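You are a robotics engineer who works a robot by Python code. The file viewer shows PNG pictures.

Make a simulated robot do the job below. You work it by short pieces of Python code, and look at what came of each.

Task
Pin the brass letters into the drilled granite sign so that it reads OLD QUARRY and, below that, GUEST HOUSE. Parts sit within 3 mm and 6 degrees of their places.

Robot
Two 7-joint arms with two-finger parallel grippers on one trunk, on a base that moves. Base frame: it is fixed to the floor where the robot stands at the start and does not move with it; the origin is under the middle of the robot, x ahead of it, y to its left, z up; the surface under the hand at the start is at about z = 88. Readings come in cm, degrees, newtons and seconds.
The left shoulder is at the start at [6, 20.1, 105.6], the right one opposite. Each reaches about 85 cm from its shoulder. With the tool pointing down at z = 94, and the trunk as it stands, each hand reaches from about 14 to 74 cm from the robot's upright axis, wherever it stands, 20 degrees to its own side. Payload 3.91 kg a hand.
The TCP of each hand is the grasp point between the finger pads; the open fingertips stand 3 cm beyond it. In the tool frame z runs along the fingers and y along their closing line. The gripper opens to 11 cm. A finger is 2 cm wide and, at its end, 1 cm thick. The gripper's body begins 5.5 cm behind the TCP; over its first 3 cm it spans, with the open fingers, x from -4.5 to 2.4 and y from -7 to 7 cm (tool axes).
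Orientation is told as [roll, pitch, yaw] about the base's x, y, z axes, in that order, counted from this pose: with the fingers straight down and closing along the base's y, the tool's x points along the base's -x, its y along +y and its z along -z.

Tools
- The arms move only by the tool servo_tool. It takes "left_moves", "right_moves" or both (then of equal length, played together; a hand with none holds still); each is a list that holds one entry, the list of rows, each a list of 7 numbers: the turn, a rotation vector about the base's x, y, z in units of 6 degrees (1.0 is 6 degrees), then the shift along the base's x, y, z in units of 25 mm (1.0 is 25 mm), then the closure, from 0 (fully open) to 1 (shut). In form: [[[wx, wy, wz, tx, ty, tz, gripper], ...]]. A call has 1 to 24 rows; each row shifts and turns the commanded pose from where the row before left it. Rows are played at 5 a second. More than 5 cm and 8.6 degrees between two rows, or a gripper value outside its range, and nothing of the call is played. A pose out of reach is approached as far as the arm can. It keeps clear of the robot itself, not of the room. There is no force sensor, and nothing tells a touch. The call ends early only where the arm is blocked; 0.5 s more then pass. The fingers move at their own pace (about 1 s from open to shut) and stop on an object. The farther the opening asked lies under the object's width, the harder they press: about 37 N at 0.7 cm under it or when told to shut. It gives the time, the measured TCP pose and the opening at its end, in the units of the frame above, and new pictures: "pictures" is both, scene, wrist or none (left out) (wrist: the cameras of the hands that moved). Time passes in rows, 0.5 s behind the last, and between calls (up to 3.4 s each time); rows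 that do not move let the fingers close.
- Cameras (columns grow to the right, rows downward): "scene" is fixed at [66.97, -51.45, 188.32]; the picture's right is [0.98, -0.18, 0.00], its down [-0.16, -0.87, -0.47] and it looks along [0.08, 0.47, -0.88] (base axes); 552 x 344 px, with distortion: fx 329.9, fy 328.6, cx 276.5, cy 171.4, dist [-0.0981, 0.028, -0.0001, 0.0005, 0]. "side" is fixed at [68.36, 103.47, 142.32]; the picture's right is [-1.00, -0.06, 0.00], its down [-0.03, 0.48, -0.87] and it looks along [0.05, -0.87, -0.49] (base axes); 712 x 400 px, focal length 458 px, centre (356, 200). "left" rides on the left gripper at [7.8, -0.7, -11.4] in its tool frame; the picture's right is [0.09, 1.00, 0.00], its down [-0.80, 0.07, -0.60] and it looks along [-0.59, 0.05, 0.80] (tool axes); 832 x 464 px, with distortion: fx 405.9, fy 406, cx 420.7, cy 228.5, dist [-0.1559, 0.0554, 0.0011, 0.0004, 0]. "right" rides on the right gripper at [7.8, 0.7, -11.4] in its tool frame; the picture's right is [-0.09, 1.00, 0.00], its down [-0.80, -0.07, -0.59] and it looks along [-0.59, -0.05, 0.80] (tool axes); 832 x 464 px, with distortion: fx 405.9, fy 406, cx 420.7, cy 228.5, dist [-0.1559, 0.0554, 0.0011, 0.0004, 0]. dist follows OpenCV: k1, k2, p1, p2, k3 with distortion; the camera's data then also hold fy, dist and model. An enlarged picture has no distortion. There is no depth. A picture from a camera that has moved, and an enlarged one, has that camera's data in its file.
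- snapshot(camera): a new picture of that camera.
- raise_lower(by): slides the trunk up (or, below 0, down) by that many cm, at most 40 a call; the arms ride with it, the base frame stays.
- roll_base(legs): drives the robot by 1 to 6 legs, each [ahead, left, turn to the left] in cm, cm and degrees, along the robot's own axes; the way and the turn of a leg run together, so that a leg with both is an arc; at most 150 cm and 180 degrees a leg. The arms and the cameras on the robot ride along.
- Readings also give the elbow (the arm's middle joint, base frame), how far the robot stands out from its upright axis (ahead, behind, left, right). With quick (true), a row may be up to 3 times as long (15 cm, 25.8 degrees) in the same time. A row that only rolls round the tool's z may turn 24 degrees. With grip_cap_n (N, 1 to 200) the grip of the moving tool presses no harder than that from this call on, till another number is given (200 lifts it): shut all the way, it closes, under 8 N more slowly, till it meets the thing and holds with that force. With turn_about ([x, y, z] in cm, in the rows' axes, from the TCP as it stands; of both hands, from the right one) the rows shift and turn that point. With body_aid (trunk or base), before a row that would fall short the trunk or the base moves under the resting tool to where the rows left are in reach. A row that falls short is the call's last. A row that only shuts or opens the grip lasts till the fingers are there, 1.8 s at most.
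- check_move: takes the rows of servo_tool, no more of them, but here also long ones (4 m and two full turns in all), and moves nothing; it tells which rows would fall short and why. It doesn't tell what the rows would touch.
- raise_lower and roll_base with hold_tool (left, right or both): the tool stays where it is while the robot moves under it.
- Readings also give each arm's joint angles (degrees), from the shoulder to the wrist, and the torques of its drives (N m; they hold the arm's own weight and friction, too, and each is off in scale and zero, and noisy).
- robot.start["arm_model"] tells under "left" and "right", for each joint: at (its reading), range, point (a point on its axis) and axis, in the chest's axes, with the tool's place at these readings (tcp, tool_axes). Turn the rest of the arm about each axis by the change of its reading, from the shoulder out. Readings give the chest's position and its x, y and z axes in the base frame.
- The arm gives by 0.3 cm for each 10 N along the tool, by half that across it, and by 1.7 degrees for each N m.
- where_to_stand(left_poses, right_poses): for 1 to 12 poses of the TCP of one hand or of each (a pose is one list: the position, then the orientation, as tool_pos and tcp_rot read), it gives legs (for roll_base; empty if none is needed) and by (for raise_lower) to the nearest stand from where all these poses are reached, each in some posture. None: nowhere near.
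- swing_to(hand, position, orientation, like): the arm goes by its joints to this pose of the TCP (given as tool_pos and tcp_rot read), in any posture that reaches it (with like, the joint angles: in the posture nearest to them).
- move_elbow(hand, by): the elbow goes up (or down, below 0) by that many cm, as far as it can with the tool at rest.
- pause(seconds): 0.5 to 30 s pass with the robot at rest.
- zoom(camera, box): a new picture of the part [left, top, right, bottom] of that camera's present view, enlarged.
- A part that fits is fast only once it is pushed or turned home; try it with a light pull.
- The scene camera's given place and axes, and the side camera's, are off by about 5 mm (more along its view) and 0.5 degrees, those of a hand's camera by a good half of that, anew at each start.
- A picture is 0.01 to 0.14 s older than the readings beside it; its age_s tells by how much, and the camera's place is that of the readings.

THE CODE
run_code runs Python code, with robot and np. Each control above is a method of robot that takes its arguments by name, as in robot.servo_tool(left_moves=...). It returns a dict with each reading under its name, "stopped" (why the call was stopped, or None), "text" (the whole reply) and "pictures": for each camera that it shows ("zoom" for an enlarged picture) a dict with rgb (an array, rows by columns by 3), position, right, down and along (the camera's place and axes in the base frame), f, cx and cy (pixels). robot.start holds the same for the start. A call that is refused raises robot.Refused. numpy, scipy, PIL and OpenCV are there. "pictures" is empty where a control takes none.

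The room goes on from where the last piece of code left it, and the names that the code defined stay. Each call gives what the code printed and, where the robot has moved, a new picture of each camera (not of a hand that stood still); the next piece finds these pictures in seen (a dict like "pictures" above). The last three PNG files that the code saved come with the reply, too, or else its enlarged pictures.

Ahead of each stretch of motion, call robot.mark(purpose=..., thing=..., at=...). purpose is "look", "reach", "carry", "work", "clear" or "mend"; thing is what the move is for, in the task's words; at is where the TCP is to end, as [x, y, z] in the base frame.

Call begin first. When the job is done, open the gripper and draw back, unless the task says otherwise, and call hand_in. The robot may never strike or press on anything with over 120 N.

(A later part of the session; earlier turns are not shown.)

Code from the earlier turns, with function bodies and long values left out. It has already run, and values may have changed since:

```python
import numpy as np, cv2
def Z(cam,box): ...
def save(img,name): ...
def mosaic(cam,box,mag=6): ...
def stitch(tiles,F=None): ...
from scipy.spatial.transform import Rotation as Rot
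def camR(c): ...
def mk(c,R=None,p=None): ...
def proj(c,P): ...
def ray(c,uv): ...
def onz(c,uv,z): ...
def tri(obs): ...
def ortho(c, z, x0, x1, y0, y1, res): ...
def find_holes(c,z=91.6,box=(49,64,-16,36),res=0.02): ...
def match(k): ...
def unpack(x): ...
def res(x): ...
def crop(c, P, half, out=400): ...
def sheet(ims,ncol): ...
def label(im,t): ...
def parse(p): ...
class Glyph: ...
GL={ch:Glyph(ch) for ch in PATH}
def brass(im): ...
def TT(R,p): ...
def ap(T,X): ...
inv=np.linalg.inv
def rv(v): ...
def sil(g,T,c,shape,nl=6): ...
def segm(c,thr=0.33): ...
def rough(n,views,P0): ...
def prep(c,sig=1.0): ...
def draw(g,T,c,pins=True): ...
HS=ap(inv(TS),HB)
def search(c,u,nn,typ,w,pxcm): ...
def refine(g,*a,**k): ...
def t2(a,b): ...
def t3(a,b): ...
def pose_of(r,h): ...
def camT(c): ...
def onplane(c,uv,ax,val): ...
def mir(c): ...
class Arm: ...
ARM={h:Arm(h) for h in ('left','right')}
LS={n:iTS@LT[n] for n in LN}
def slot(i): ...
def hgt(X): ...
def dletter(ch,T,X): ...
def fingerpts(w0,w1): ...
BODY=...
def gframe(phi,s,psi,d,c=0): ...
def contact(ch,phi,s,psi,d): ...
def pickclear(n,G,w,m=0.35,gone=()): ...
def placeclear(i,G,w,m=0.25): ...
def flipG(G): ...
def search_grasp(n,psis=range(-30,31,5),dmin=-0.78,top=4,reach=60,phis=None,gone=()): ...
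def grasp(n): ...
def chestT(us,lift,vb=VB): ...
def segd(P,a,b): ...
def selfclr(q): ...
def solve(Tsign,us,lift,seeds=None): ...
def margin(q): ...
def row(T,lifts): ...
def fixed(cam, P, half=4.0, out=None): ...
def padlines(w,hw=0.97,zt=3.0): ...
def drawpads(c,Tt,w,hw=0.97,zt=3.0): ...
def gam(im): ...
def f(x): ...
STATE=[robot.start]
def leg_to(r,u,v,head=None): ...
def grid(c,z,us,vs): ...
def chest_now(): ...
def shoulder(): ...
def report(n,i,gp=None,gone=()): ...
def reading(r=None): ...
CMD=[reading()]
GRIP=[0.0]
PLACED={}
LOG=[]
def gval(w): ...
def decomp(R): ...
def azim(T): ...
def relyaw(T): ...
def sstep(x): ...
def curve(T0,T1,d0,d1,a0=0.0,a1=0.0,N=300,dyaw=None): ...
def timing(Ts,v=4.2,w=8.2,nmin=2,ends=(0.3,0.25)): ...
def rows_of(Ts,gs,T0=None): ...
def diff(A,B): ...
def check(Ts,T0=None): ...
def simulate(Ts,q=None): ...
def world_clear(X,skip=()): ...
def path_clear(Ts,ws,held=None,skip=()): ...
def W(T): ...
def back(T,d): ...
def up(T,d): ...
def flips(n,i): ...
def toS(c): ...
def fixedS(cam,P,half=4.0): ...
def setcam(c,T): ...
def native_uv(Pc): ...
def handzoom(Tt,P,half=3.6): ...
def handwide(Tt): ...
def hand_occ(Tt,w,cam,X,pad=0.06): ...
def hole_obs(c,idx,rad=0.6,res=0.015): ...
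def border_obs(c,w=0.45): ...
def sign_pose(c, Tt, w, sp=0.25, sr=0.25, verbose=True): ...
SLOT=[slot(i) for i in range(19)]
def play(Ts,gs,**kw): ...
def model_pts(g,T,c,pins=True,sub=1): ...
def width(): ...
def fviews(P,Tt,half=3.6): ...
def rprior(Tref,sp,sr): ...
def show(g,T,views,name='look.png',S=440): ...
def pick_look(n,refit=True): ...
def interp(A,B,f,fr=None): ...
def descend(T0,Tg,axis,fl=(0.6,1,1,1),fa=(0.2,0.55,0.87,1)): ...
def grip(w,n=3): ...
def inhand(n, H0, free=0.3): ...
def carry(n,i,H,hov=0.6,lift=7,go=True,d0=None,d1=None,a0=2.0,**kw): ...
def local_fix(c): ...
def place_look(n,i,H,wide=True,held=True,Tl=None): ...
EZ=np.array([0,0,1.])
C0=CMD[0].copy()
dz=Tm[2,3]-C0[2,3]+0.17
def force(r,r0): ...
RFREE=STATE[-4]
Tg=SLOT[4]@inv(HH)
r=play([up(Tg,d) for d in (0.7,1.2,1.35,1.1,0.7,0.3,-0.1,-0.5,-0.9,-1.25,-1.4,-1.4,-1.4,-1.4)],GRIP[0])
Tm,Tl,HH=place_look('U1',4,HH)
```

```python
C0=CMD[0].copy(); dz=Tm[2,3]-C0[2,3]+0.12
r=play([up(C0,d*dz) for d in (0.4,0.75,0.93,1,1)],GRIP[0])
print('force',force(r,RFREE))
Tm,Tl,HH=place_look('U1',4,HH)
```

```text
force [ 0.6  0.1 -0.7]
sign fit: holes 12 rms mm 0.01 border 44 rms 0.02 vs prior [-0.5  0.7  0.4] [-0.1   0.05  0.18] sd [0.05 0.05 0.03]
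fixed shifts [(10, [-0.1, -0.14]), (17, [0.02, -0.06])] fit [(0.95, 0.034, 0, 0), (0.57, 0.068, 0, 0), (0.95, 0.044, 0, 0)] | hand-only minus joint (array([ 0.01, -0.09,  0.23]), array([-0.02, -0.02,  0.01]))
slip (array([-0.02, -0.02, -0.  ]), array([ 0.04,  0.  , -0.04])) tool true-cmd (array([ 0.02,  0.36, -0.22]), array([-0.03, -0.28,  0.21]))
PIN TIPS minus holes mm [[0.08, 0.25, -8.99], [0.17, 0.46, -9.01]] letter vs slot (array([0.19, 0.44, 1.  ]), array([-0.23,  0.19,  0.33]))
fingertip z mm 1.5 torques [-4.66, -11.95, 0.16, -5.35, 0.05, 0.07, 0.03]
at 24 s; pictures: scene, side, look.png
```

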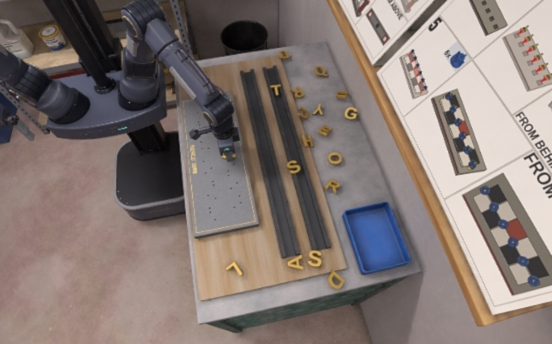

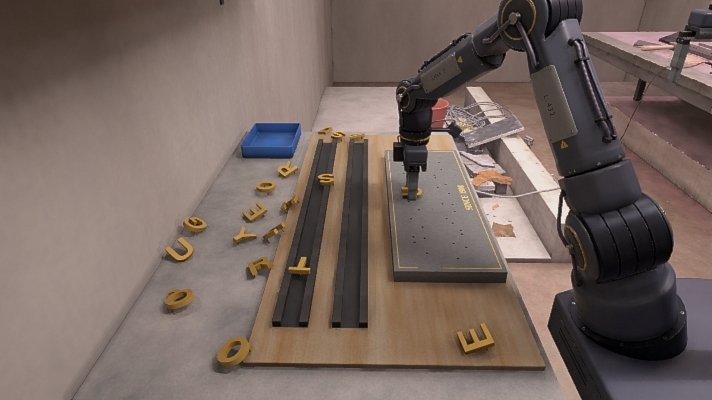

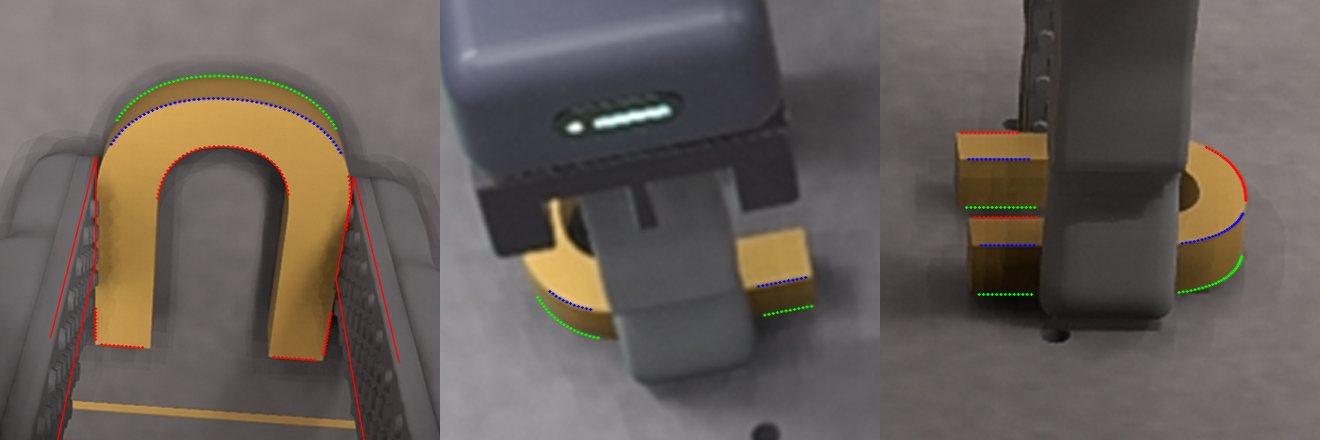

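```python
def plan_reach(n,f,T0,w0,hov=3.0,lift=8,d1=None,marg=0.4,clear=1.3,**kw):
    G,w=grasp(n); G=flipG(G) if f else G; Tg=LS[n]@G; Th=back(Tg,hov)
    d1=-Tg[:3,2]*5+np.array([0,0,3.]) if d1 is None else d1
    Ts=timing(curve(T0,Th,[0,0,lift+2],d1,clear+0.7,1.0,**kw))
    ws=[];k=None
    for j,T in enumerate(Ts):
        if k is None and T[2,3]-T0[2,3]>clear+1: k=j
        ws.append(w0 if k is None else w+2*marg)
    cl=path_clear(Ts,ws); print(n,len(Ts),'rows, clear',cl[:4],cl[4:-3].min() if len(cl)>7 else '',cl[-3:]); q=simulate(Ts)
    t=check(Ts+[Tg]); print(t)
    return Ts,ws,G,w,t
def release(n,i,Tm,Tl,wo=None,sink=0.0):
    robot.mark(purpose='clear',thing='brass letter '+n[0],at=W(up(Tm,3)))
    wo=width()+0.65 if wo is None else wo
    Tn=CMD[0].copy(); Tn[2,3]=Tm[2,3]-sink
    play([Tn,Tn],[GRIP[0],gval(wo)]); PLACED[i]=Tl.copy(); return wo
def go_reach(n,Ts,ws,G,t):
    assert 'every row' in t
    robot.mark(purpose='reach',thing='brass letter '+n[0],at=W(LS[n]@G))
    return play(Ts,[gval(x) for x in ws])
Tl0=Tl.copy(); Tl0[2,3]=0.9; PLACED[4]=Tl0
Ts,ws,G,w,t=plan_reach('U2',1,up(Tm,-0.12),4.5)
```

```text
U2 16 rows, clear [0.4 2.7 4.5 5.7] 5.0 [4.3 2.7 2. ]
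sim: margin 46 self 4.3 err 0.00 q_end [ 83.  49. -12.  42.  62.  48. -63.]
every row is in reach
at 24 s; pictures: scene, side
```

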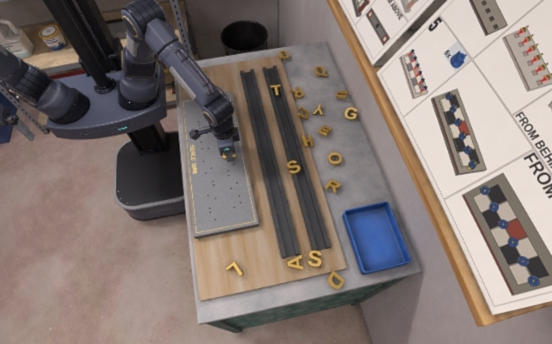

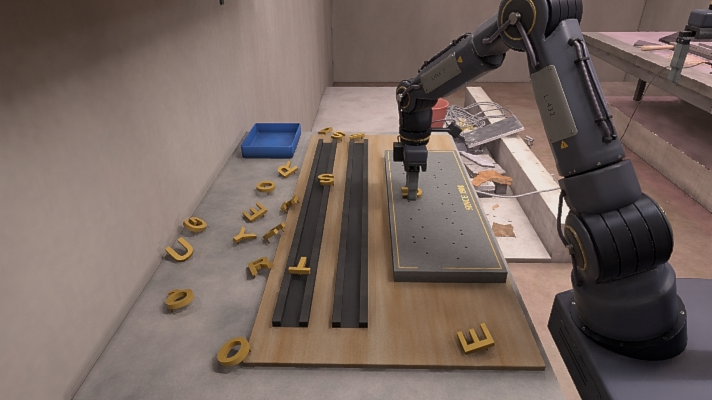

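```python
CAMP=np.array([[9.2+a*0.8+b*-0.6,-0.7+y,-13.2+a*0.6+b*0.8] for a in(-1.9,0,1.9) for b in(-1.9,0,2.0) for y in(-2.2,0,2.2)])
BODY=np.vstack([BODY[:-8],CAMP,[[x,y,-5.5] for x in(-2.4,0,2.4) for y in(-3,0,3)]])
print('body clear at grasp',world_clear(ap(LS['U2']@G,BODY)),np.round(ap(LS['U2']@G,[9.2,-.7,-13.2]),1))
Tn=up(CMD[0],-0.13); robot.mark(purpose='work',thing='brass letter U',at=W(Tn)); play([Tn,Tn],GRIP[0])
robot.mark(purpose='clear',thing='brass letter U',at=W(up(Tn,3))); play([Tn],gval(4.55))
CMD[0]=up(Tm,-0.11)
Ts,ws,G,w,t=plan_reach('U2',1,CMD[0],4.55)
r=go_reach('U2',Ts,ws,G,t); print(r['left_joint angles'],r['left_elbow'],r['chest position'])
Tm=pick_look('U2')
```

```text
body clear at grasp 2.2688741105376167 [-30.1  37.6   2.2]
U2 16 rows, clear [0.5 2.7 4.5 5.8] 5.0 [4.3 2.7 2. ]
sim: margin 46 self 4.3 err 0.00 q_end [ 83.  49. -12.  42.  62.  48. -63.]
every row is in reach
[83.5, 47.4, -9.7, 44.2, 59.9, 46.4, -63.5] [65.37, 44.65, 118.51] [13.98, 51.65, 105.53]
fixed views [(0.65, 0.078, 8, 13), (1.0, 0.034, 0, 0)] moved (array([ 0.16,  0.09, -0.03]), array([0.14, 0.12, 0.05]))
hand view [(0.94, 0.017, 0, 16)] true-reading (array([-2.39, -0.09, -0.4 ]), array([-0.01, -0.04,  0.02])) true-cmd (array([-1.45,  0.04, -0.36]), array([ 0.32,  0.4 , -0.1 ]))
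at 29 s; pictures: scene, left, side, look.png
```

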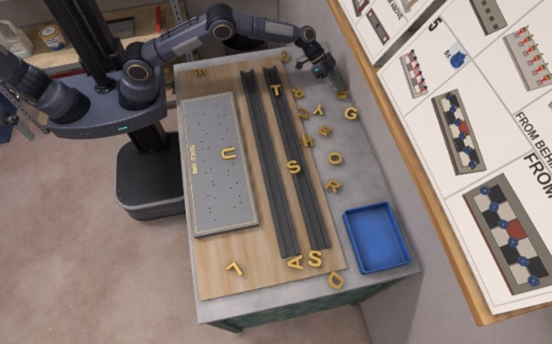

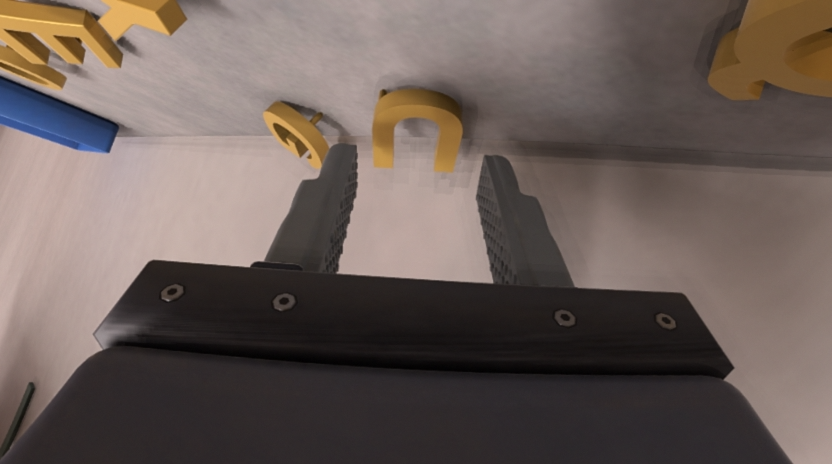

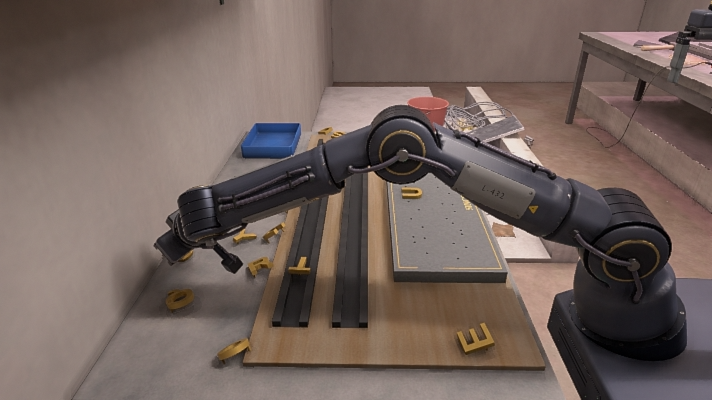

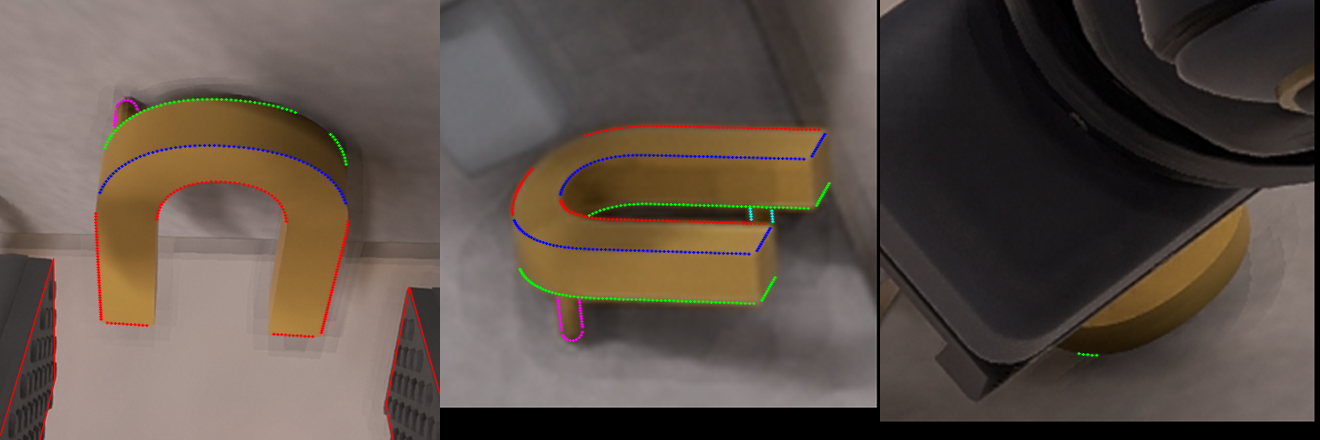

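```python
def go_down(n,G,Tm,extra=0.05):
    CMD[0]=Tm; Tg=back(LS[n]@G,-extra); Ts=descend(Tm,Tg,Tg[:3,2]); print('clear',path_clear(Ts,width()))
    play(Ts,GRIP[0]); Tm=pick_look(n,refit=False); CMD[0]=Tm
    print('tool minus grasp, tool axes mm',np.round(ap(inv(LS[n]@G),Tm[:3,3])*10,2),'clear',path_clear([Tm],width())); return Tm
Tm=go_down('U2',G,Tm)
def relocate(n):
    P=LS[n][:3,3]; cs=[fixedS(k,P,5.5) for k in ('scene','side')]
    best=None
    for e,T,x in rough(n,[crop(c,P,4.5,150) for c in cs],P-[0,0,.3]):
        vs=[crop(c,P,4.5,340) for c in cs]
        T2,_,_,st=refine(GL[n[0]],T,vs,ws=(.4,.3,.2,.15,.1,.08,.06)); q=sum(s[0] for s in st)+0.01*sum(s[2]+s[3] for s in st)
        print(round(e,3),st,np.round(T2[:3,3],2),np.round(T2[:3,2],2),'up az',round(np.degrees(np.arctan2(T2[1,1],T2[0,1]))))
        if best is None or q>best[0]: best=(q,T2,vs)
    show(GL[n[0]],best[1],best[2],'reloc.png'); return best[1]
print('old',np.round(LS['O1'][:3,3],2),np.round(LS['O1'][:3,2],2),round(np.degrees(np.arctan2(LS['O1'][1,1],LS['O1'][0,1]))))
TO=relocate('O1')
```

```text
clear [1.5 0.6 0.3 0.1]
hand view [(0.89, 0.021, 0, 9)] true-reading (array([-2.08,  0.87,  1.64]), array([-0.19, -0.02, -0.03])) true-cmd (array([ 0.2 ,  0.11, -0.11]), array([ 0.13, -0.1 ,  0.05]))
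tool minus grasp, tool axes mm [-0.05 -0.06  0.74] clear [0.1]
old [-44.99  34.03  -1.26] [-0.04  0.3   0.95] -9
0.274 [(0.64, 0.095, 2, 18), (0.82, 0.045, 31, 34)] [-44.02  34.34  -1.55] [0.45 0.43 0.79] up az -19
0.282 [(0.65, 0.098, 2, 18), (0.83, 0.044, 31, 33)] [-44.02  34.33  -1.55] [0.45 0.43 0.79] up az -19
0.323 [(0.33, 0.116, 0, 0), (0.58, 0.06, 0, 0)] [-43.98  34.36  -1.6 ] [0.44 0.43 0.79] up az -91
0.328 [(0.57, 0.106, 0, 5), (0.78, 0.05, 33, 29)] [-44.02  34.33  -1.55] [0.45 0.43 0.79] up az -16
at 30 s; pictures: scene, left, side, look.png, reloc.png
```

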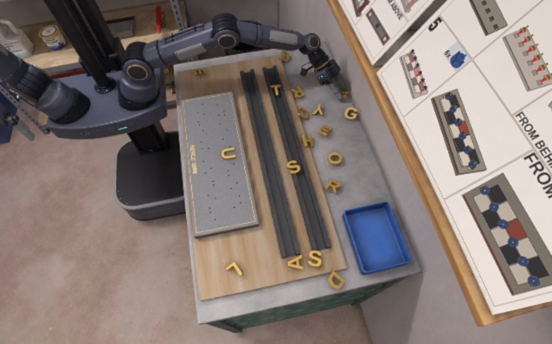

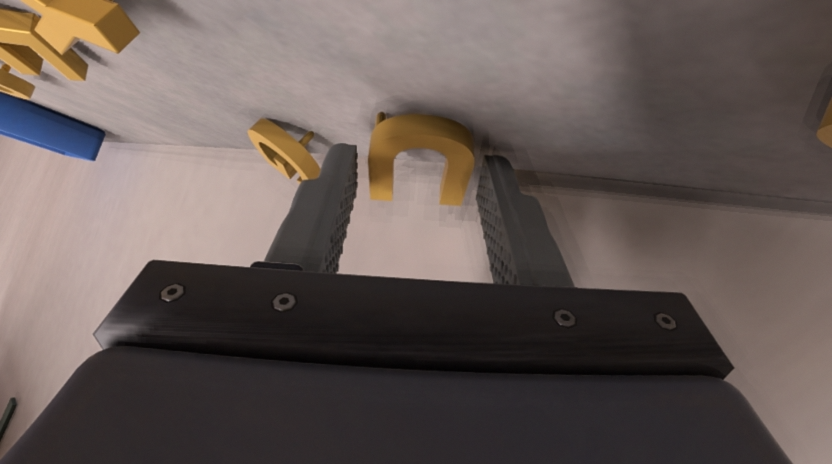

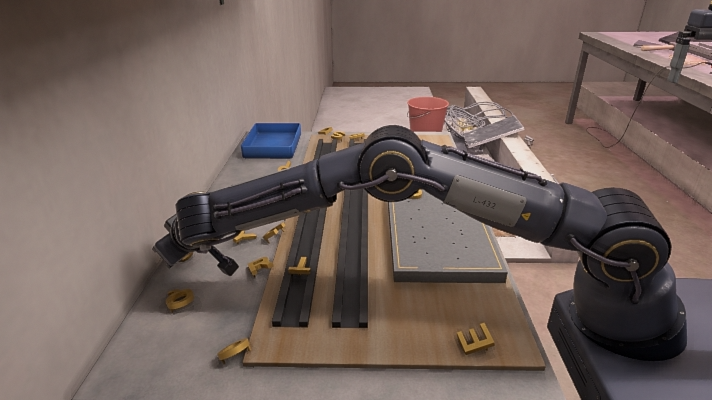

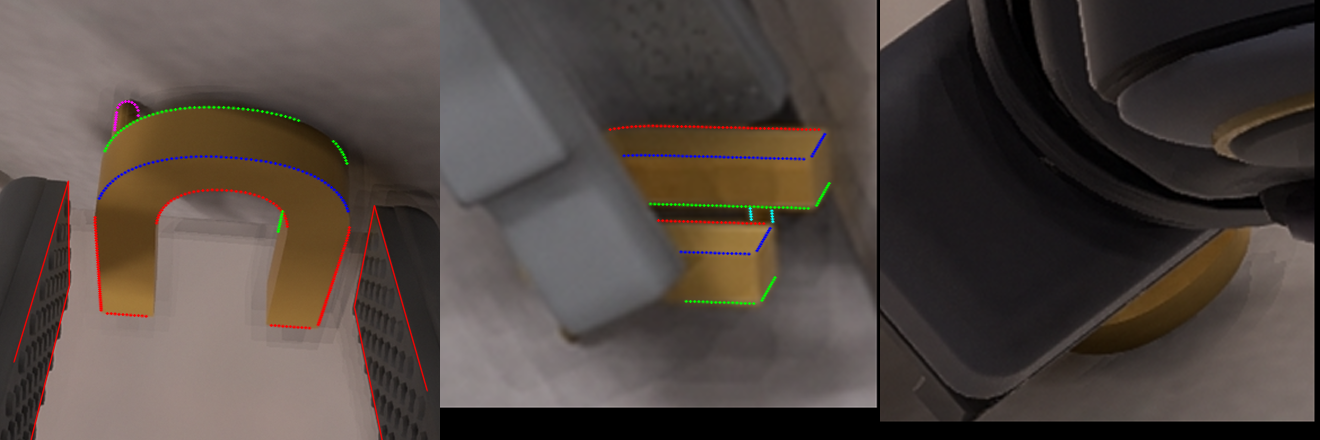

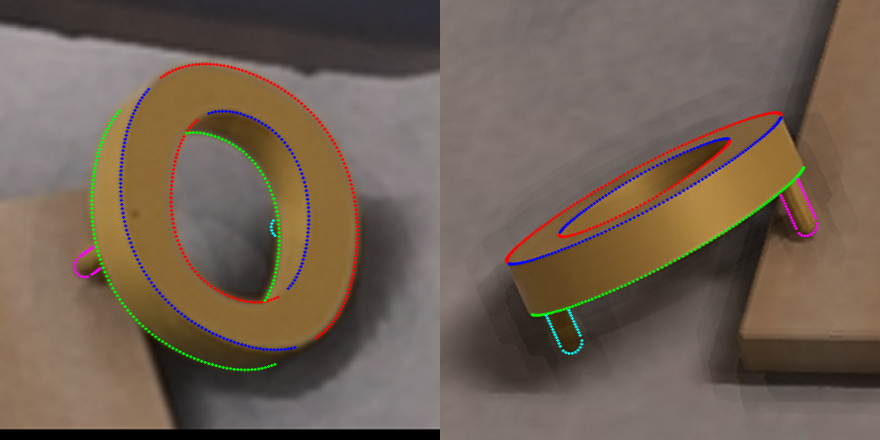

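```python
LS['O1']=TO
H0_=inv(Tm)@LS['U2']; r=grip(w,2); HH=inhand('U2',H0_)
Ts=carry('U2',10,HH,go=False,d0=[0,-5,11],d1=[0,0,7])
```

```text
width 3.88 of 3.93
in hand [(0.91, 0.026, 0, 18)] change (tool axes) (array([ 0.27, -0.32, -0.28]), array([-0.15, -0.1 ,  0.07]))
17 rows, clear [1.1 3.  4.9 5.1 5.6] 4.3 [3.2 1.6 0.6]
sim: margin 47 self 4.6 err 0.00 q_end [ 23.  -2.  11. 139. -63.  53. 123.]
every row is in reach
at 31 s; pictures: scene, left, side, look.png
```

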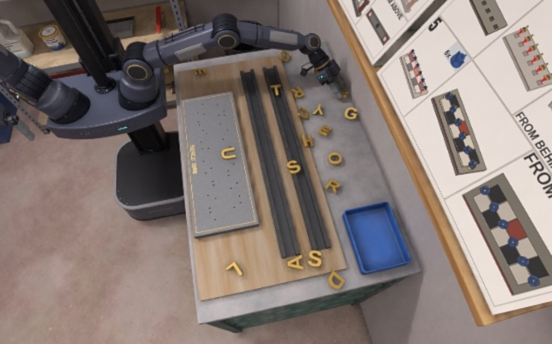

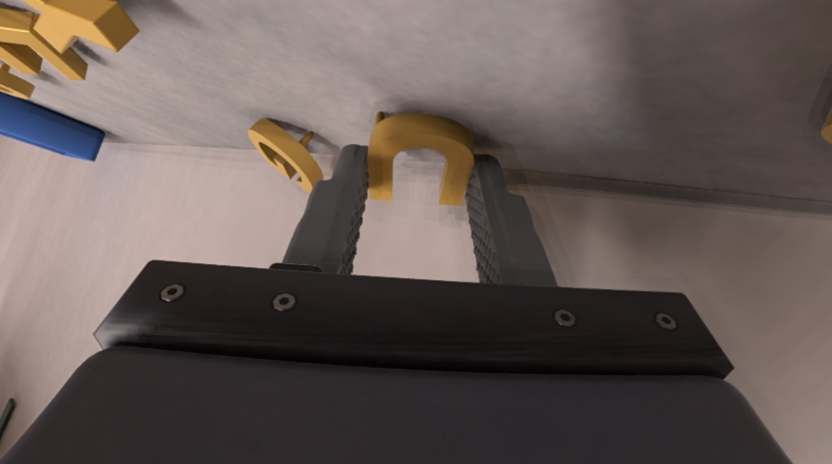

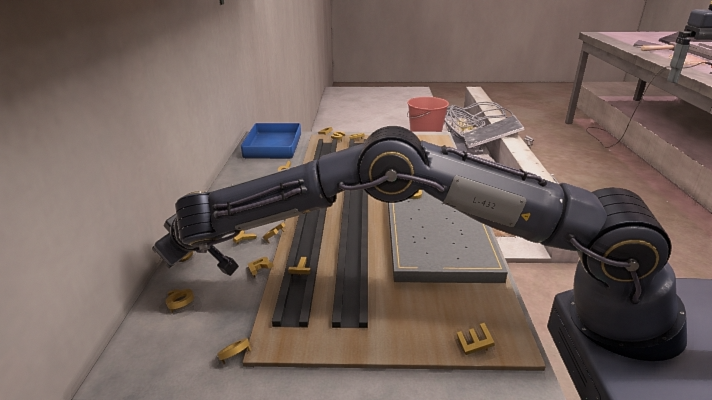

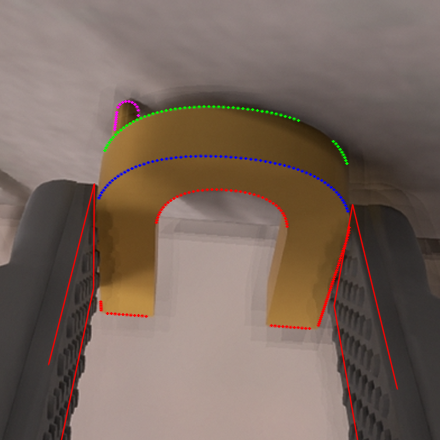

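```python
r=carry('U2',10,HH,d0=[0,-5,11],d1=[0,0,7]); print(r['left_joint angles'])
Tm,Tl,HH=place_look('U2',10,HH)
```

```text
17 rows, clear [1.1 3.  4.9 5.1 5.6] 4.3 [3.2 1.6 0.6]
sim: margin 47 self 4.6 err 0.00 q_end [ 23.  -2.  11. 139. -63.  53. 123.]
every row is in reach
[30.0, -3.2, 17.7, 138.7, -62.2, 52.3, 121.7]
sign fit: holes 16 rms mm 0.03 border 62 rms 0.05 vs prior [-1.  -0.3  0.5] [-0.21  0.03  0.12] sd [0.04 0.04 0.03]
fixed shifts [(12, [-0.06, 0.22]), (14, [0.05, -0.06])] fit [(0.93, 0.03, 0, 18), (0.66, 0.045, 0, 6), (0.82, 0.052, 34, 0)] | hand-only minus joint (array([ 0.04, -0.36,  0.28]), array([-0.15, -0.04,  0.04]))
slip (array([0.35, 0.05, 0.14]), array([-0.11,  0.07, -0.04])) tool true-cmd (array([ 1.76, -1.03,  1.  ]), array([-0.38, -0.25,  0.09]))
PIN TIPS minus holes mm [[1.84, -1.63, 6.52], [1.86, -1.52, 6.79]] letter vs slot (array([ 1.79, -1.43, 16.66]), array([-0.45, -0.17,  0.18]))
fingertip z mm 17.2 torques [-1.65, -5.54, 1.52, -4.6, -0.36, 0.28, -0.01]
at 36 s; pictures: scene, left, side, look.png
```

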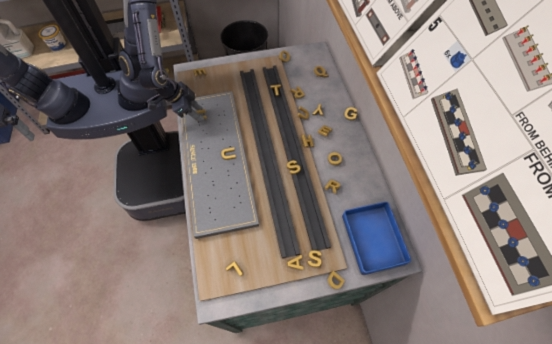

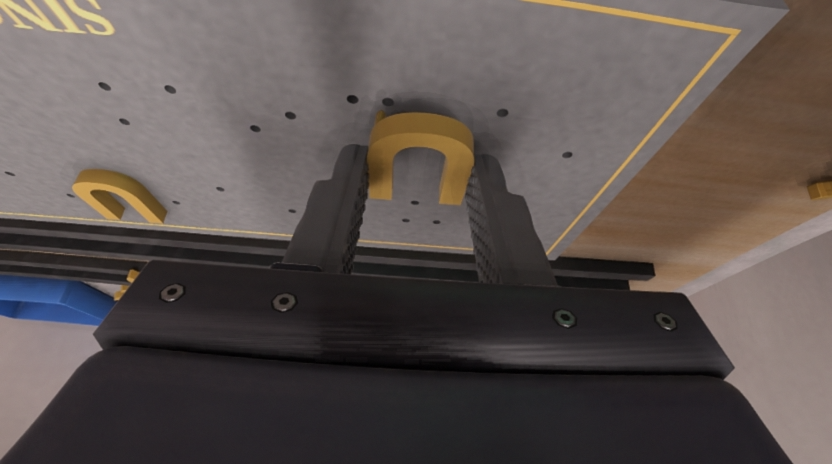

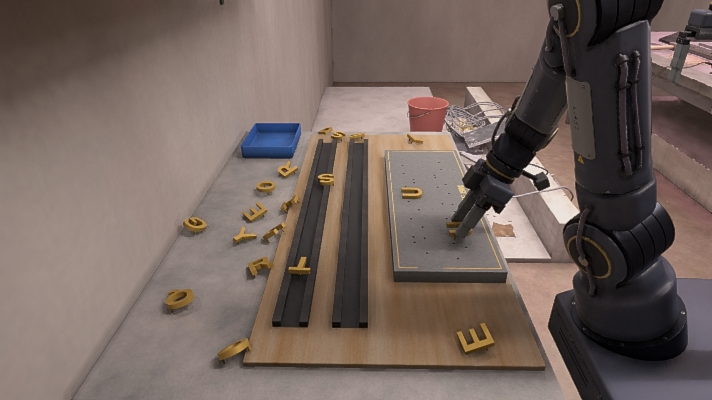

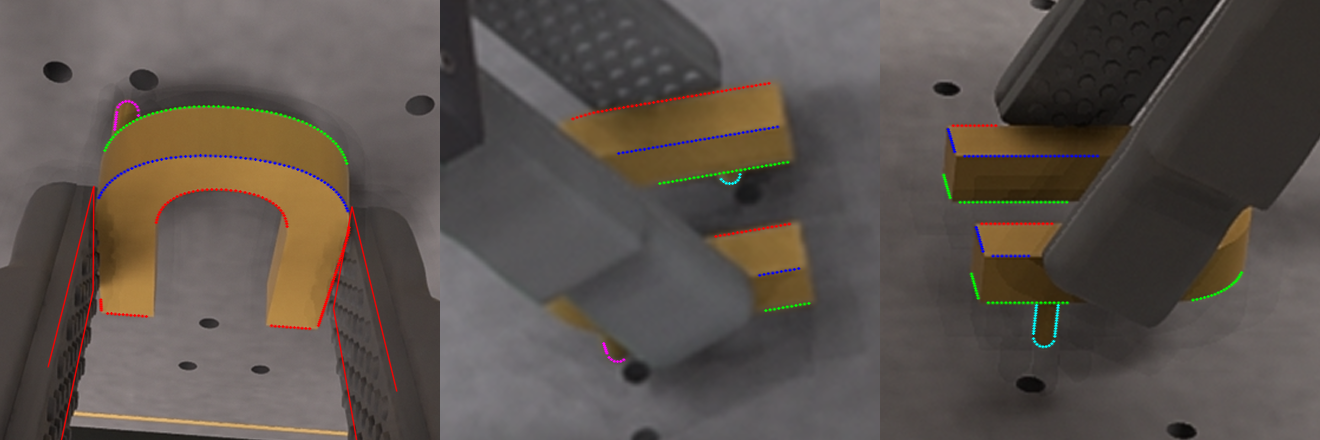

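```python
def tiperr(n,i,Tl):
    tips=ap(Tl,np.c_[GL[n[0]].pins,[-1.9,-1.9]]); return np.linalg.norm((tips-HS[2*i:2*i+2])[:,:2],axis=1).max(),tips[:,2].min()
def seat(n,i,Tm,Tl,H,over=0.3,tol=0.08):
    for it in range(3):
        e,z=tiperr(n,i,Tl); tilt=np.degrees(np.arccos(Tl[2,2]))
        if e<tol and tilt<1.5: break
        if it==2: print('NOT ALIGNED'); return Tm,Tl,H,False
        CMD[0]=Tm; Tg=up(SLOT[i],1.0+(0.22 if it==0 else 0.15))@inv(H)
        play(descend(Tm,Tg,EZ,fl=(0.75,1),fa=(0.5,1)),GRIP[0]); Tm,Tl,H=place_look(n,i,H)
    CMD[0]=Tm; Tg=up(SLOT[i],-over)@inv(H); D=Tm[2,3]-Tg[2,3]; z=tiperr(n,i,Tl)[1]
    ds=[z*0.6,z+0.2,z+0.6,z+1.0,D] if z>0.35 else [z+0.1,z+0.5,z+0.95,D]
    r0=STATE[-1]; robot.mark(purpose='work',thing='brass letter '+n[0],at=W(SLOT[i]@inv(H)))
    r=play(descend(Tm,Tg,EZ,fl=[1]*len(ds),fa=[d/D for d in ds]),GRIP[0]); print('press force',force(r,r0))
    Tm,Tl,H=place_look(n,i,H); g=GL[n[0]]; zb=ap(Tl,np.c_[g.P,np.full(len(g.P),-.9)])[:,2]
    print('back face z mm %.2f..%.2f'%(zb.min()*10,zb.max()*10))
    return Tm,Tl,H,bool(zb.max()<0.12)
Tm,Tl,HH,ok=seat('U2',10,Tm,Tl,HH); print(ok)
```

```text
sign fit: holes 15 rms mm 0.03 border 63 rms 0.06 vs prior [-1.  -0.7  1.2] [-0.13 -0.    0.23] sd [0.04 0.04 0.03]
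fixed shifts [(12, [-0.05, 0.18]), (14, [0.05, -0.04])] fit [(0.92, 0.031, 0, 18), (0.74, 0.056, 5, 7), (0.82, 0.057, 34, 0)] | hand-only minus joint (array([ 0.  , -0.23,  0.17]), array([-0.11, -0.  ,  0.07]))
slip (array([ 0.04, -0.01, -0.1 ]), array([ 0.04,  0.01, -0.01])) tool true-cmd (array([-0.03,  1.03, -0.39]), array([ 0.03, -0.2 ,  0.18]))
PIN TIPS minus holes mm [[0.1, 0.93, 1.81], [0.13, 1.03, 1.95]] letter vs slot (array([ 0.03,  0.97, 11.88]), array([ 0.02, -0.24,  0.18]))
fingertip z mm 12.3 torques [-1.73, -5.25, 1.67, -3.95, -0.38, 0.32, 0.06]
sign fit: holes 15 rms mm 0.03 border 63 rms 0.06 vs prior [-1.8  0.4  0.7] [-0.08  0.1   0.09] sd [0.04 0.04 0.03]
fixed shifts [(12, [-0.03, 0.13]), (14, [0.05, -0.05])] fit [(0.9, 0.029, 0, 18), (0.73, 0.067, 4, 8), (0.8, 0.057, 34, 0)] | hand-only minus joint (array([ 0.03, -0.34,  0.25]), array([-0.13, -0.05,  0.01]))
slip (array([-0.01,  0.01,  0.07]), array([-0.04,  0.01, -0.05])) tool true-cmd (array([-0.3 , -0.38,  0.32]), array([ 0.07,  0.3 , -0.34]))
PIN TIPS minus holes mm [[-0.4, -0.21, 1.88], [-0.55, -0.36, 1.68]] letter vs slot (array([-0.38, -0.31, 11.77]), array([ 0.07,  0.31, -0.27]))
fingertip z mm 12.4 torques [-1.84, -4.87, 1.58, -4.48, -0.26, 0.41, -0.04]
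press force [0.8 0.9 9.4]
sign fit: holes 15 rms mm 0.03 border 71 rms 0.06 vs prior [-1.3  0.5  0.4] [ 0.01 -0.    0.04] sd [0.04 0.04 0.03]
fixed shifts [(12, [0.2, -0.07]), (11, [-0.01, -0.08])] fit [(0.96, 0.025, 0, 0), (0.89, 0.057, 0, 0), (0.8, 0.031, 0, 0)] | hand-only minus joint (array([ 0.01, -0.15,  0.12]), array([-0.04, -0.04,  0.  ]))
slip (array([-0.04, -0.01,  0.02]), array([-0.04, -0.14,  0.08])) tool true-cmd (array([ 0.  , -0.43,  3.01]), array([-0.05, -0.06,  0.24]))
PIN TIPS minus holes mm [[-0.02, -0.43, -9.98], [0.0, -0.32, -10.02]] letter vs slot (array([-0.  , -0.41,  0.  ]), array([0.09, 0.02, 0.19]))
fingertip z mm 0.6 torques [-1.18, -2.61, 0.86, -2.1, 0.32, -0.4, 0.03]
back face z mm -0.04..0.04
True
at 38 s; pictures: scene, left, side, look.png
```

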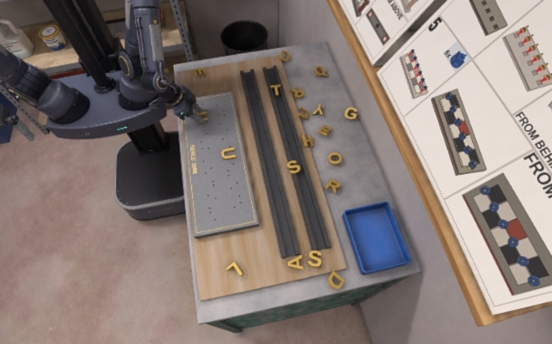

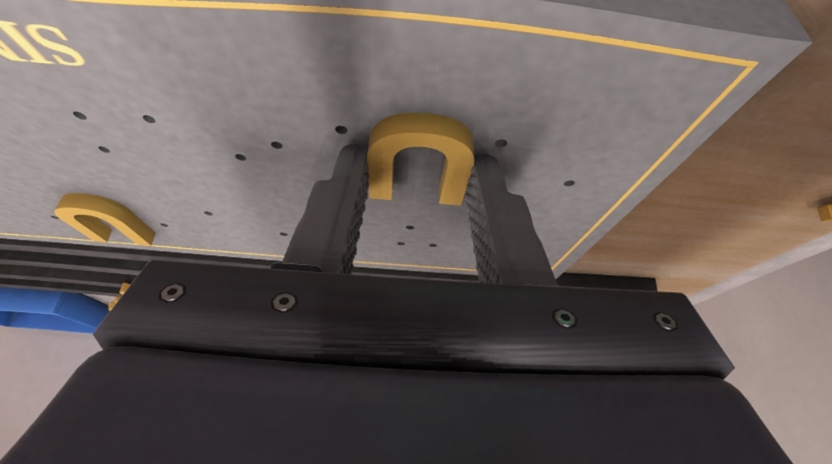

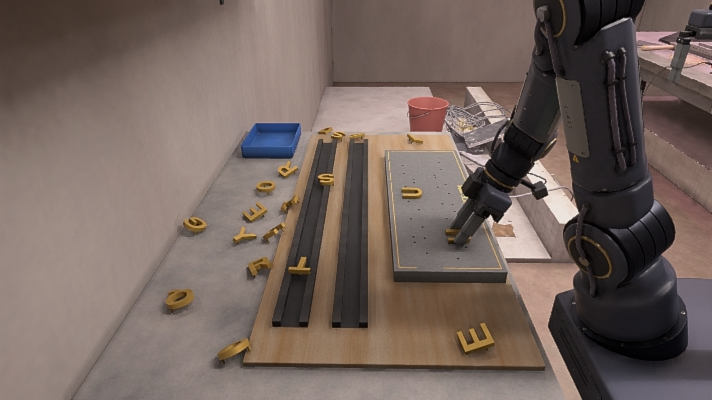

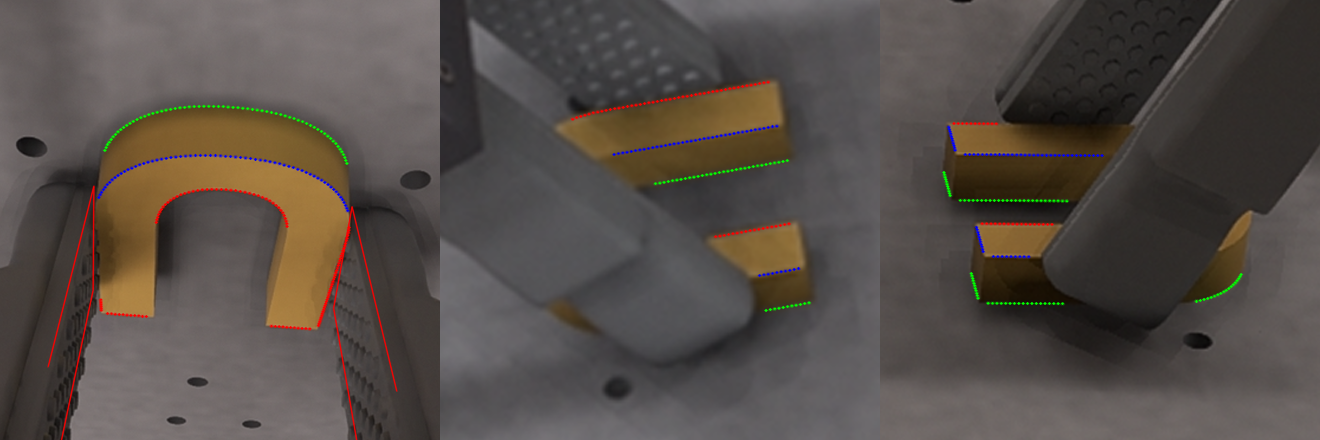

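```python
import io,contextlib
def place_look(n,i,H,Tl=None):
    g=GL[n[0]]; Tr=reading(); w=width()
    Tm,hi,huv=sign_pose(handwide(Tr),Tr,w,verbose=False)
    T=Tm@H if Tl is None else Tl; P=T[:3,3]-T[:3,2]*0.7
    hv=crop(handzoom(Tm,P,4.4),P,4.2,630); hv['occ']=(Tm,w+0.1); hv['hand']=1
    fv=[]
    for k in ('scene','side'):
        c,e=local_fix(fixedS(k,P,4.2)); v=crop(c,P,3.8,320); v['occ']=(Tm,w+0.1); v['w']=0.7; fv.append(v)
    Th_,_,_,st0=refine(g,T,[hv],ws=(.25,.15,.1,.07,.05),prior=rprior(T,1,10))
    T2,_,_,st=refine(g,Th_,[hv]+fv,ws=(.12,.08,.06,.05),prior=rprior(T,1,10))
    H2=inv(Tm)@T2; tips=ap(T2,np.c_[g.pins,[-1.9,-1.9]]); X=ap(Tm,fingerpts(w,w))
    nm=lambda d:'%.2fmm %.2fdeg'%(np.linalg.norm(d[0]),np.linalg.norm(d[1]))
    print('[holes %d] fit'%len(hi),[(s[0],s[2]+s[3]) for s in st],'mono-joint',nm(diff(Th_,T2)),'slip',nm(diff(H2,H)),'true-cmd',diff(Tm,CMD[0])[0],'true-read',diff(Tm,Tr)[0])
    print('   TIPS',np.round((tips-HS[2*i:2*i+2])*10,2).tolist(),'rot',diff(T2,SLOT[i])[1],'fingertip %.1f'%(X[:,2].min()*10))
    show(g,T2,[hv]+fv,S=360); LOG.append(('place',n,Tm,STATE[-1],CMD[0].copy())); return Tm,T2,H2
def pick_look(n,refit=True):
    g=GL[n[0]]; Tr=reading(); P=LS[n][:3,3]; fv=fviews(P,Tr)
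    hv=crop(handzoom(Tr,P-LS[n][:3,2]*0.5,4.2),P-LS[n][:3,2]*0.5,4.1,590); hv['occ']=(Tr,width()); hv['hand']=1
    def pr(T): return np.r_[(T[:3,3]-LS[n][:3,3])/0.15*0.012,np.degrees(Rot.from_matrix(T[:3,:3]@LS[n][:3,:3].T).as_rotvec())/0.25*0.012*4]
    T2,_,_,st=refine(g,LS[n],[hv],ws=(.4,.3,.2,.12,.08,.06,.05),prior=pr)
    Tm=LS[n]@inv(T2)@Tr; d=diff(Tm,Tr)
    print('hand view',st,'true-reading',*d,'true-cmd',diff(Tm,CMD[0])[0])
    hv2=setcam(hv,Tm@inv(Tr)@camT(hv)); hv2['occ']=(Tm,width())
    show(g,LS[n],[hv2]+fv,S=360); LOG.append(('pick',n,Tm,STATE[-1],CMD[0].copy()))
    assert st[0][0]>0.6 and np.linalg.norm(d[0])<5 and np.linalg.norm(d[1])<1.0,'poor fit'
    return Tm
def seat(n,i,Tm,Tl,H,over=0.3):
    for it in range(3):
        e,z=tiperr(n,i,Tl); tilt=np.degrees(np.arccos(Tl[2,2]))
        if e<(0.09,0.11,0.11)[it] and tilt<1.5: break
        if it==2: print('NOT ALIGNED'); return Tm,Tl,H,False
        CMD[0]=Tm; Tg=up(SLOT[i],1.0+(0.25 if it==0 else 0.17))@inv(H)
        play(descend(Tm,Tg,EZ,fl=(0.75,1),fa=(0.5,1)),GRIP[0]); Tm,Tl,H=place_look(n,i,H)
    CMD[0]=Tm; Tg=up(SLOT[i],-over)@inv(H); Tg=interp(up(Tm,Tg[2,3]-Tm[2,3]),Tg,0.75); D=Tm[2,3]-Tg[2,3]; z=tiperr(n,i,Tl)[1]
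    ds=[z*0.6,z+0.2,z+0.6,z+1.0,D] if z>0.35 else [z*0.7,z+0.3,z+0.85,D]
    r0=STATE[-1]; robot.mark(purpose='work',thing='brass letter '+n[0],at=W(SLOT[i]@inv(H)))
    r=play(descend(Tm,Tg,EZ,fl=[1]*len(ds),fa=[d/D for d in ds]),GRIP[0])
    Tm,Tl,H=place_look(n,i,H); g=GL[n[0]]; zb=ap(Tl,np.c_[g.P,np.full(len(g.P),-.9)])[:,2]
    print('press force',force(r,r0),'back face z mm %.2f..%.2f'%(zb.min()*10,zb.max()*10))
    return Tm,Tl,H,bool(zb.max()<0.12)
def verify(n):
    g=GL[n[0]]; fv=fviews(LS[n][:3,3],reading())
    T,_,_,st=refine(g,LS[n],fv,ws=(.2,.12,.08,.06),prior=rprior(LS[n],0.1,2)); d=diff(T,LS[n]); print('check',n,[s[0] for s in st],*d)
    return max(s[0] for s in st)>0.6 and np.linalg.norm(d[0])<0.8 and np.linalg.norm(d[1])<1.5
def nxt(nprev,iprev,Tm,Tl,n,f,wo=None,down=True,**kw):
    assert verify(n),'letter has moved'
    PLACED[iprev]=Tl.copy(); wo=width()+0.65 if wo is None else wo
    CMD0=CMD[0].copy(); Ts,ws,G,w,t=plan_reach(n,f,Tm,wo,**kw); assert 'every row' in t
    release(nprev,iprev,Tm,Tl,wo,sink=0.02)
    r=go_reach(n,Ts,ws,G,t); print(r['left_joint angles'],'elbow z',r['left_elbow'][2],'chest z',r['chest position'][2])
    Tm=pick_look(n)
    if down: Tm=go_down(n,G,Tm)
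    return Tm,G,w
def take(n,i,Tm,w,**kw):
    H0_=inv(Tm)@LS[n]; r=grip(w,2); assert abs(r['left_width']-w)<0.3,'width'
    H=inhand(n,H0_); d=diff(H,H0_); assert np.linalg.norm(d[0])<3.5 and np.linalg.norm(d[1])<6,'shifted in the grip'
    r=carry(n,i,H,**kw); print(r['left_joint angles'])
    Tm,Tl,H=place_look(n,i,H)
    return seat(n,i,Tm,Tl,H)
VSH=-21.75
search_grasp('O1',top=6,reach=61.5,phis=list(range(55,130,5)))
report('Q',3)
Tm,G,w=nxt('U2',10,Tm,Tl,'Q',0)
```

```text
O1 phi 85 s -0.8 psi 25 d -0.78 h 0.8 ov 0.5 ecc 0.0 edge 0.4 w 4.64 reach 57.5 clr [ 0.18  9.   12.69] {0: {}, 15: {}}
O1 phi 90 s -0.8 psi 30 d -0.78 h 0.8 ov 0.6 ecc 0.0 edge 0.3 w 4.63 reach 55.4 clr [ 0.2   9.   15.13] {0: {}, 15: {}}
O1 phi 95 s -0.8 psi 30 d -0.78 h 0.8 ov 0.5 ecc 0.0 edge 0.4 w 4.64 reach 55.1 clr [ 0.09  9.   15.4 ] {0: {}, 15: {}}
O1 phi 95 s -0.6 psi 30 d -0.78 h 0.8 ov 0.5 ecc 0.0 edge 0.2 w 4.64 reach 54.9 clr [ 0.19  9.   15.57] {0: {}, 15: {}}
O1 phi 90 s -0.6 psi 20 d -0.69 h 0.7 ov 0.6 ecc 0.0 edge 0.2 w 4.63 reach 59.0 clr [ 0.09  9.   10.98] {0: {}, 15: {}}
O1 phi 90 s -0.4 psi 20 d -0.78 h 0.7 ov 0.6 ecc 0.0 edge 0.0 w 4.63 reach 58.9 clr [ 0.1   9.   11.19] {0: {}, 15: {}}
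Q (57, 0.35, -28, -0.8) w 4.77 h 0.60 ov 0.32 edge 0.07 D pick 62.7 (dz 6.1) place 40.2 clr [0.72 9.   6.08] wall f1 1.1 body [8.2, 8.2] {4: 0.16}
check Q [0.7, 0.88] [ 0.1  -0.   -0.09] [0.07 0.07 0.03]
Q 17 rows, clear [0.4 2.6 4.7 6.1] 6.6 [4.8 3.  2.1]
sim: margin 48 self 3.7 err 0.00 q_end [ 77.  47. -21.  33.   9.  66.  -5.]
every row is in reach
[77.0, 45.2, -20.6, 35.4, 9.2, 65.4, -5.4] elbow z 119.79 chest z 105.5
hand view [(0.92, 0.026, 21, 0)] true-reading [-1.   -0.27 -0.45] [-0.01 -0.01 -0.  ] true-cmd [-0.63 -0.01 -1.01]
clear [1.5 0.7 0.4 0.4]
hand view [(0.92, 0.025, 20, 0)] true-reading [-2.43  0.16  0.83] [-0.11  0.12  0.01] true-cmd [-0.8  -0.17  0.62]
tool minus grasp, tool axes mm [ 0.13  0.84 -0.08] clear [0.3]
at 45 s; pictures: scene, left, side, look.png
```

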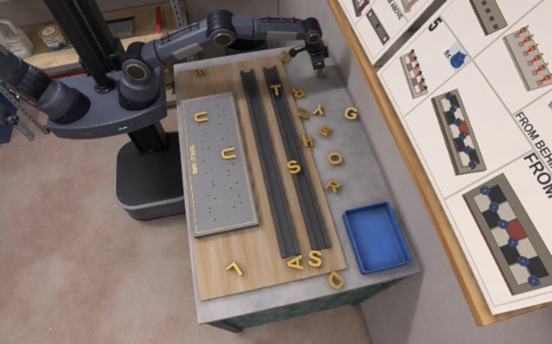

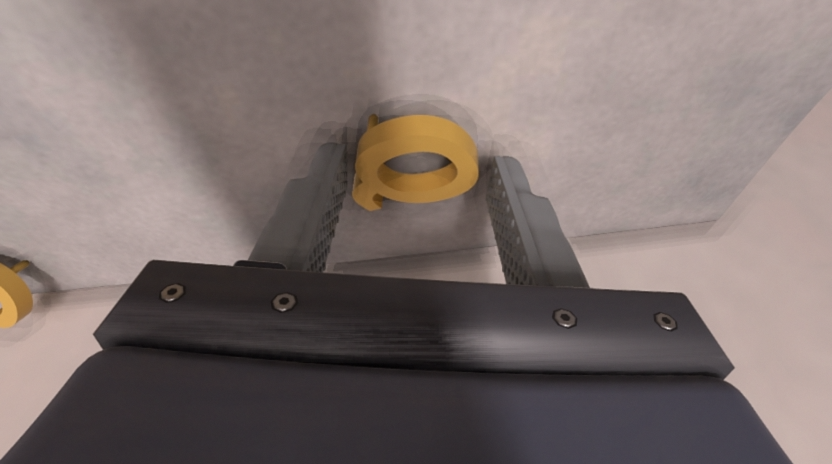

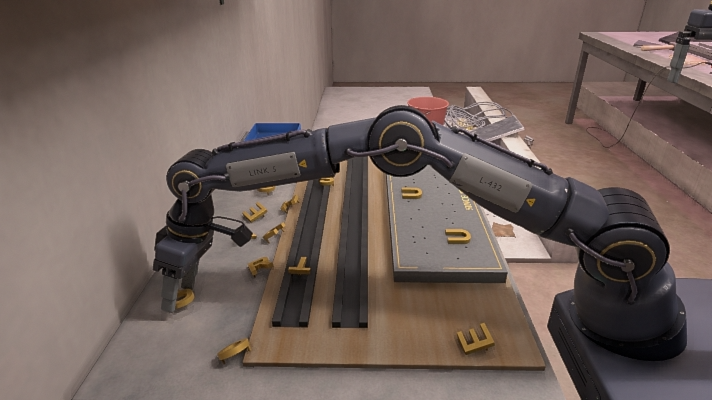

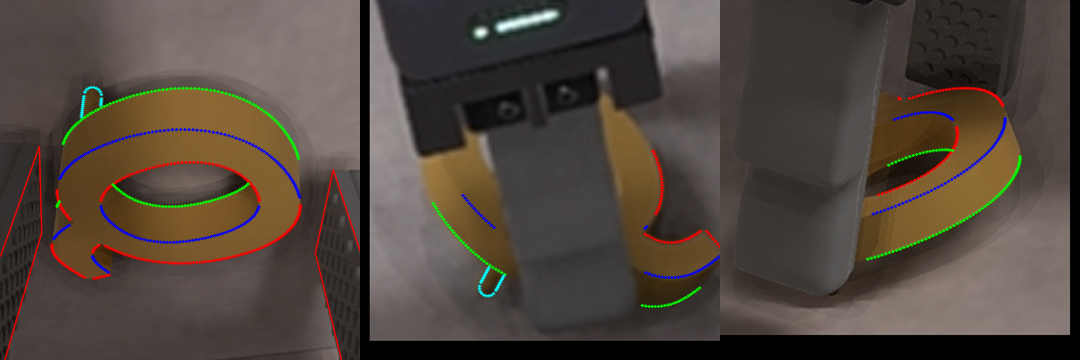

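```python
Tm,Tl,HH,ok=take('Q',3,Tm,w,d0=[0,-3,10]); print(ok)
```

```text
width 4.66 of 4.77
in hand [(0.95, 0.023, 18, 0)] change (tool axes) (array([ 0.3 ,  0.85, -0.29]), array([ 0.18, -0.09,  0.16]))
19 rows, clear [1.1 3.2 5.1 5.  5.1] 4.1 [3.1 1.4 0.6]
sim: margin 50 self 3.8 err 0.00 q_end [ 55.  13.   7. 104.  18.  46. -95.]
every row is in reach
[59.7, 12.7, 13.5, 103.9, 15.9, 45.5, -93.2]
[holes 12] fit [(0.9, 23), (0.76, 10), (0.9, 37)] mono-joint 0.17mm 0.05deg slip 0.35mm 0.26deg true-cmd [ 1.64  0.18 -0.36] true-read [-0.64 -0.03  1.31]
   TIPS [[1.76, 0.11, 5.39], [1.76, 0.01, 5.34]] rot [-0.01  0.08 -0.14] fingertip 16.4
[holes 12] fit [(0.94, 24), (0.73, 12), (0.87, 36)] mono-joint 0.08mm 0.11deg slip 0.05mm 0.04deg true-cmd [0.32 0.27 0.94] true-read [-0.53  0.99  1.77]
   TIPS [[0.23, 0.36, 3.48], [0.21, 0.3, 3.43]] rot [ 0.06  0.11 -0.07] fingertip 14.5
[holes 9] fit [(0.97, 0), (0.69, 0), (0.95, 0)] mono-joint 0.12mm 0.12deg slip 0.05mm 0.32deg true-cmd [-0.05 -0.36  2.95] true-read [-1.22  0.12  0.44]
   TIPS [[0.25, -0.37, -9.97], [0.22, -0.4, -9.92]] rot [-0.02 -0.09 -0.03] fingertip 0.9
press force [-0.9 -0.4  9.4] back face z mm 0.02..0.09
True
at 53 s; pictures: scene, left, side, look.png
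```

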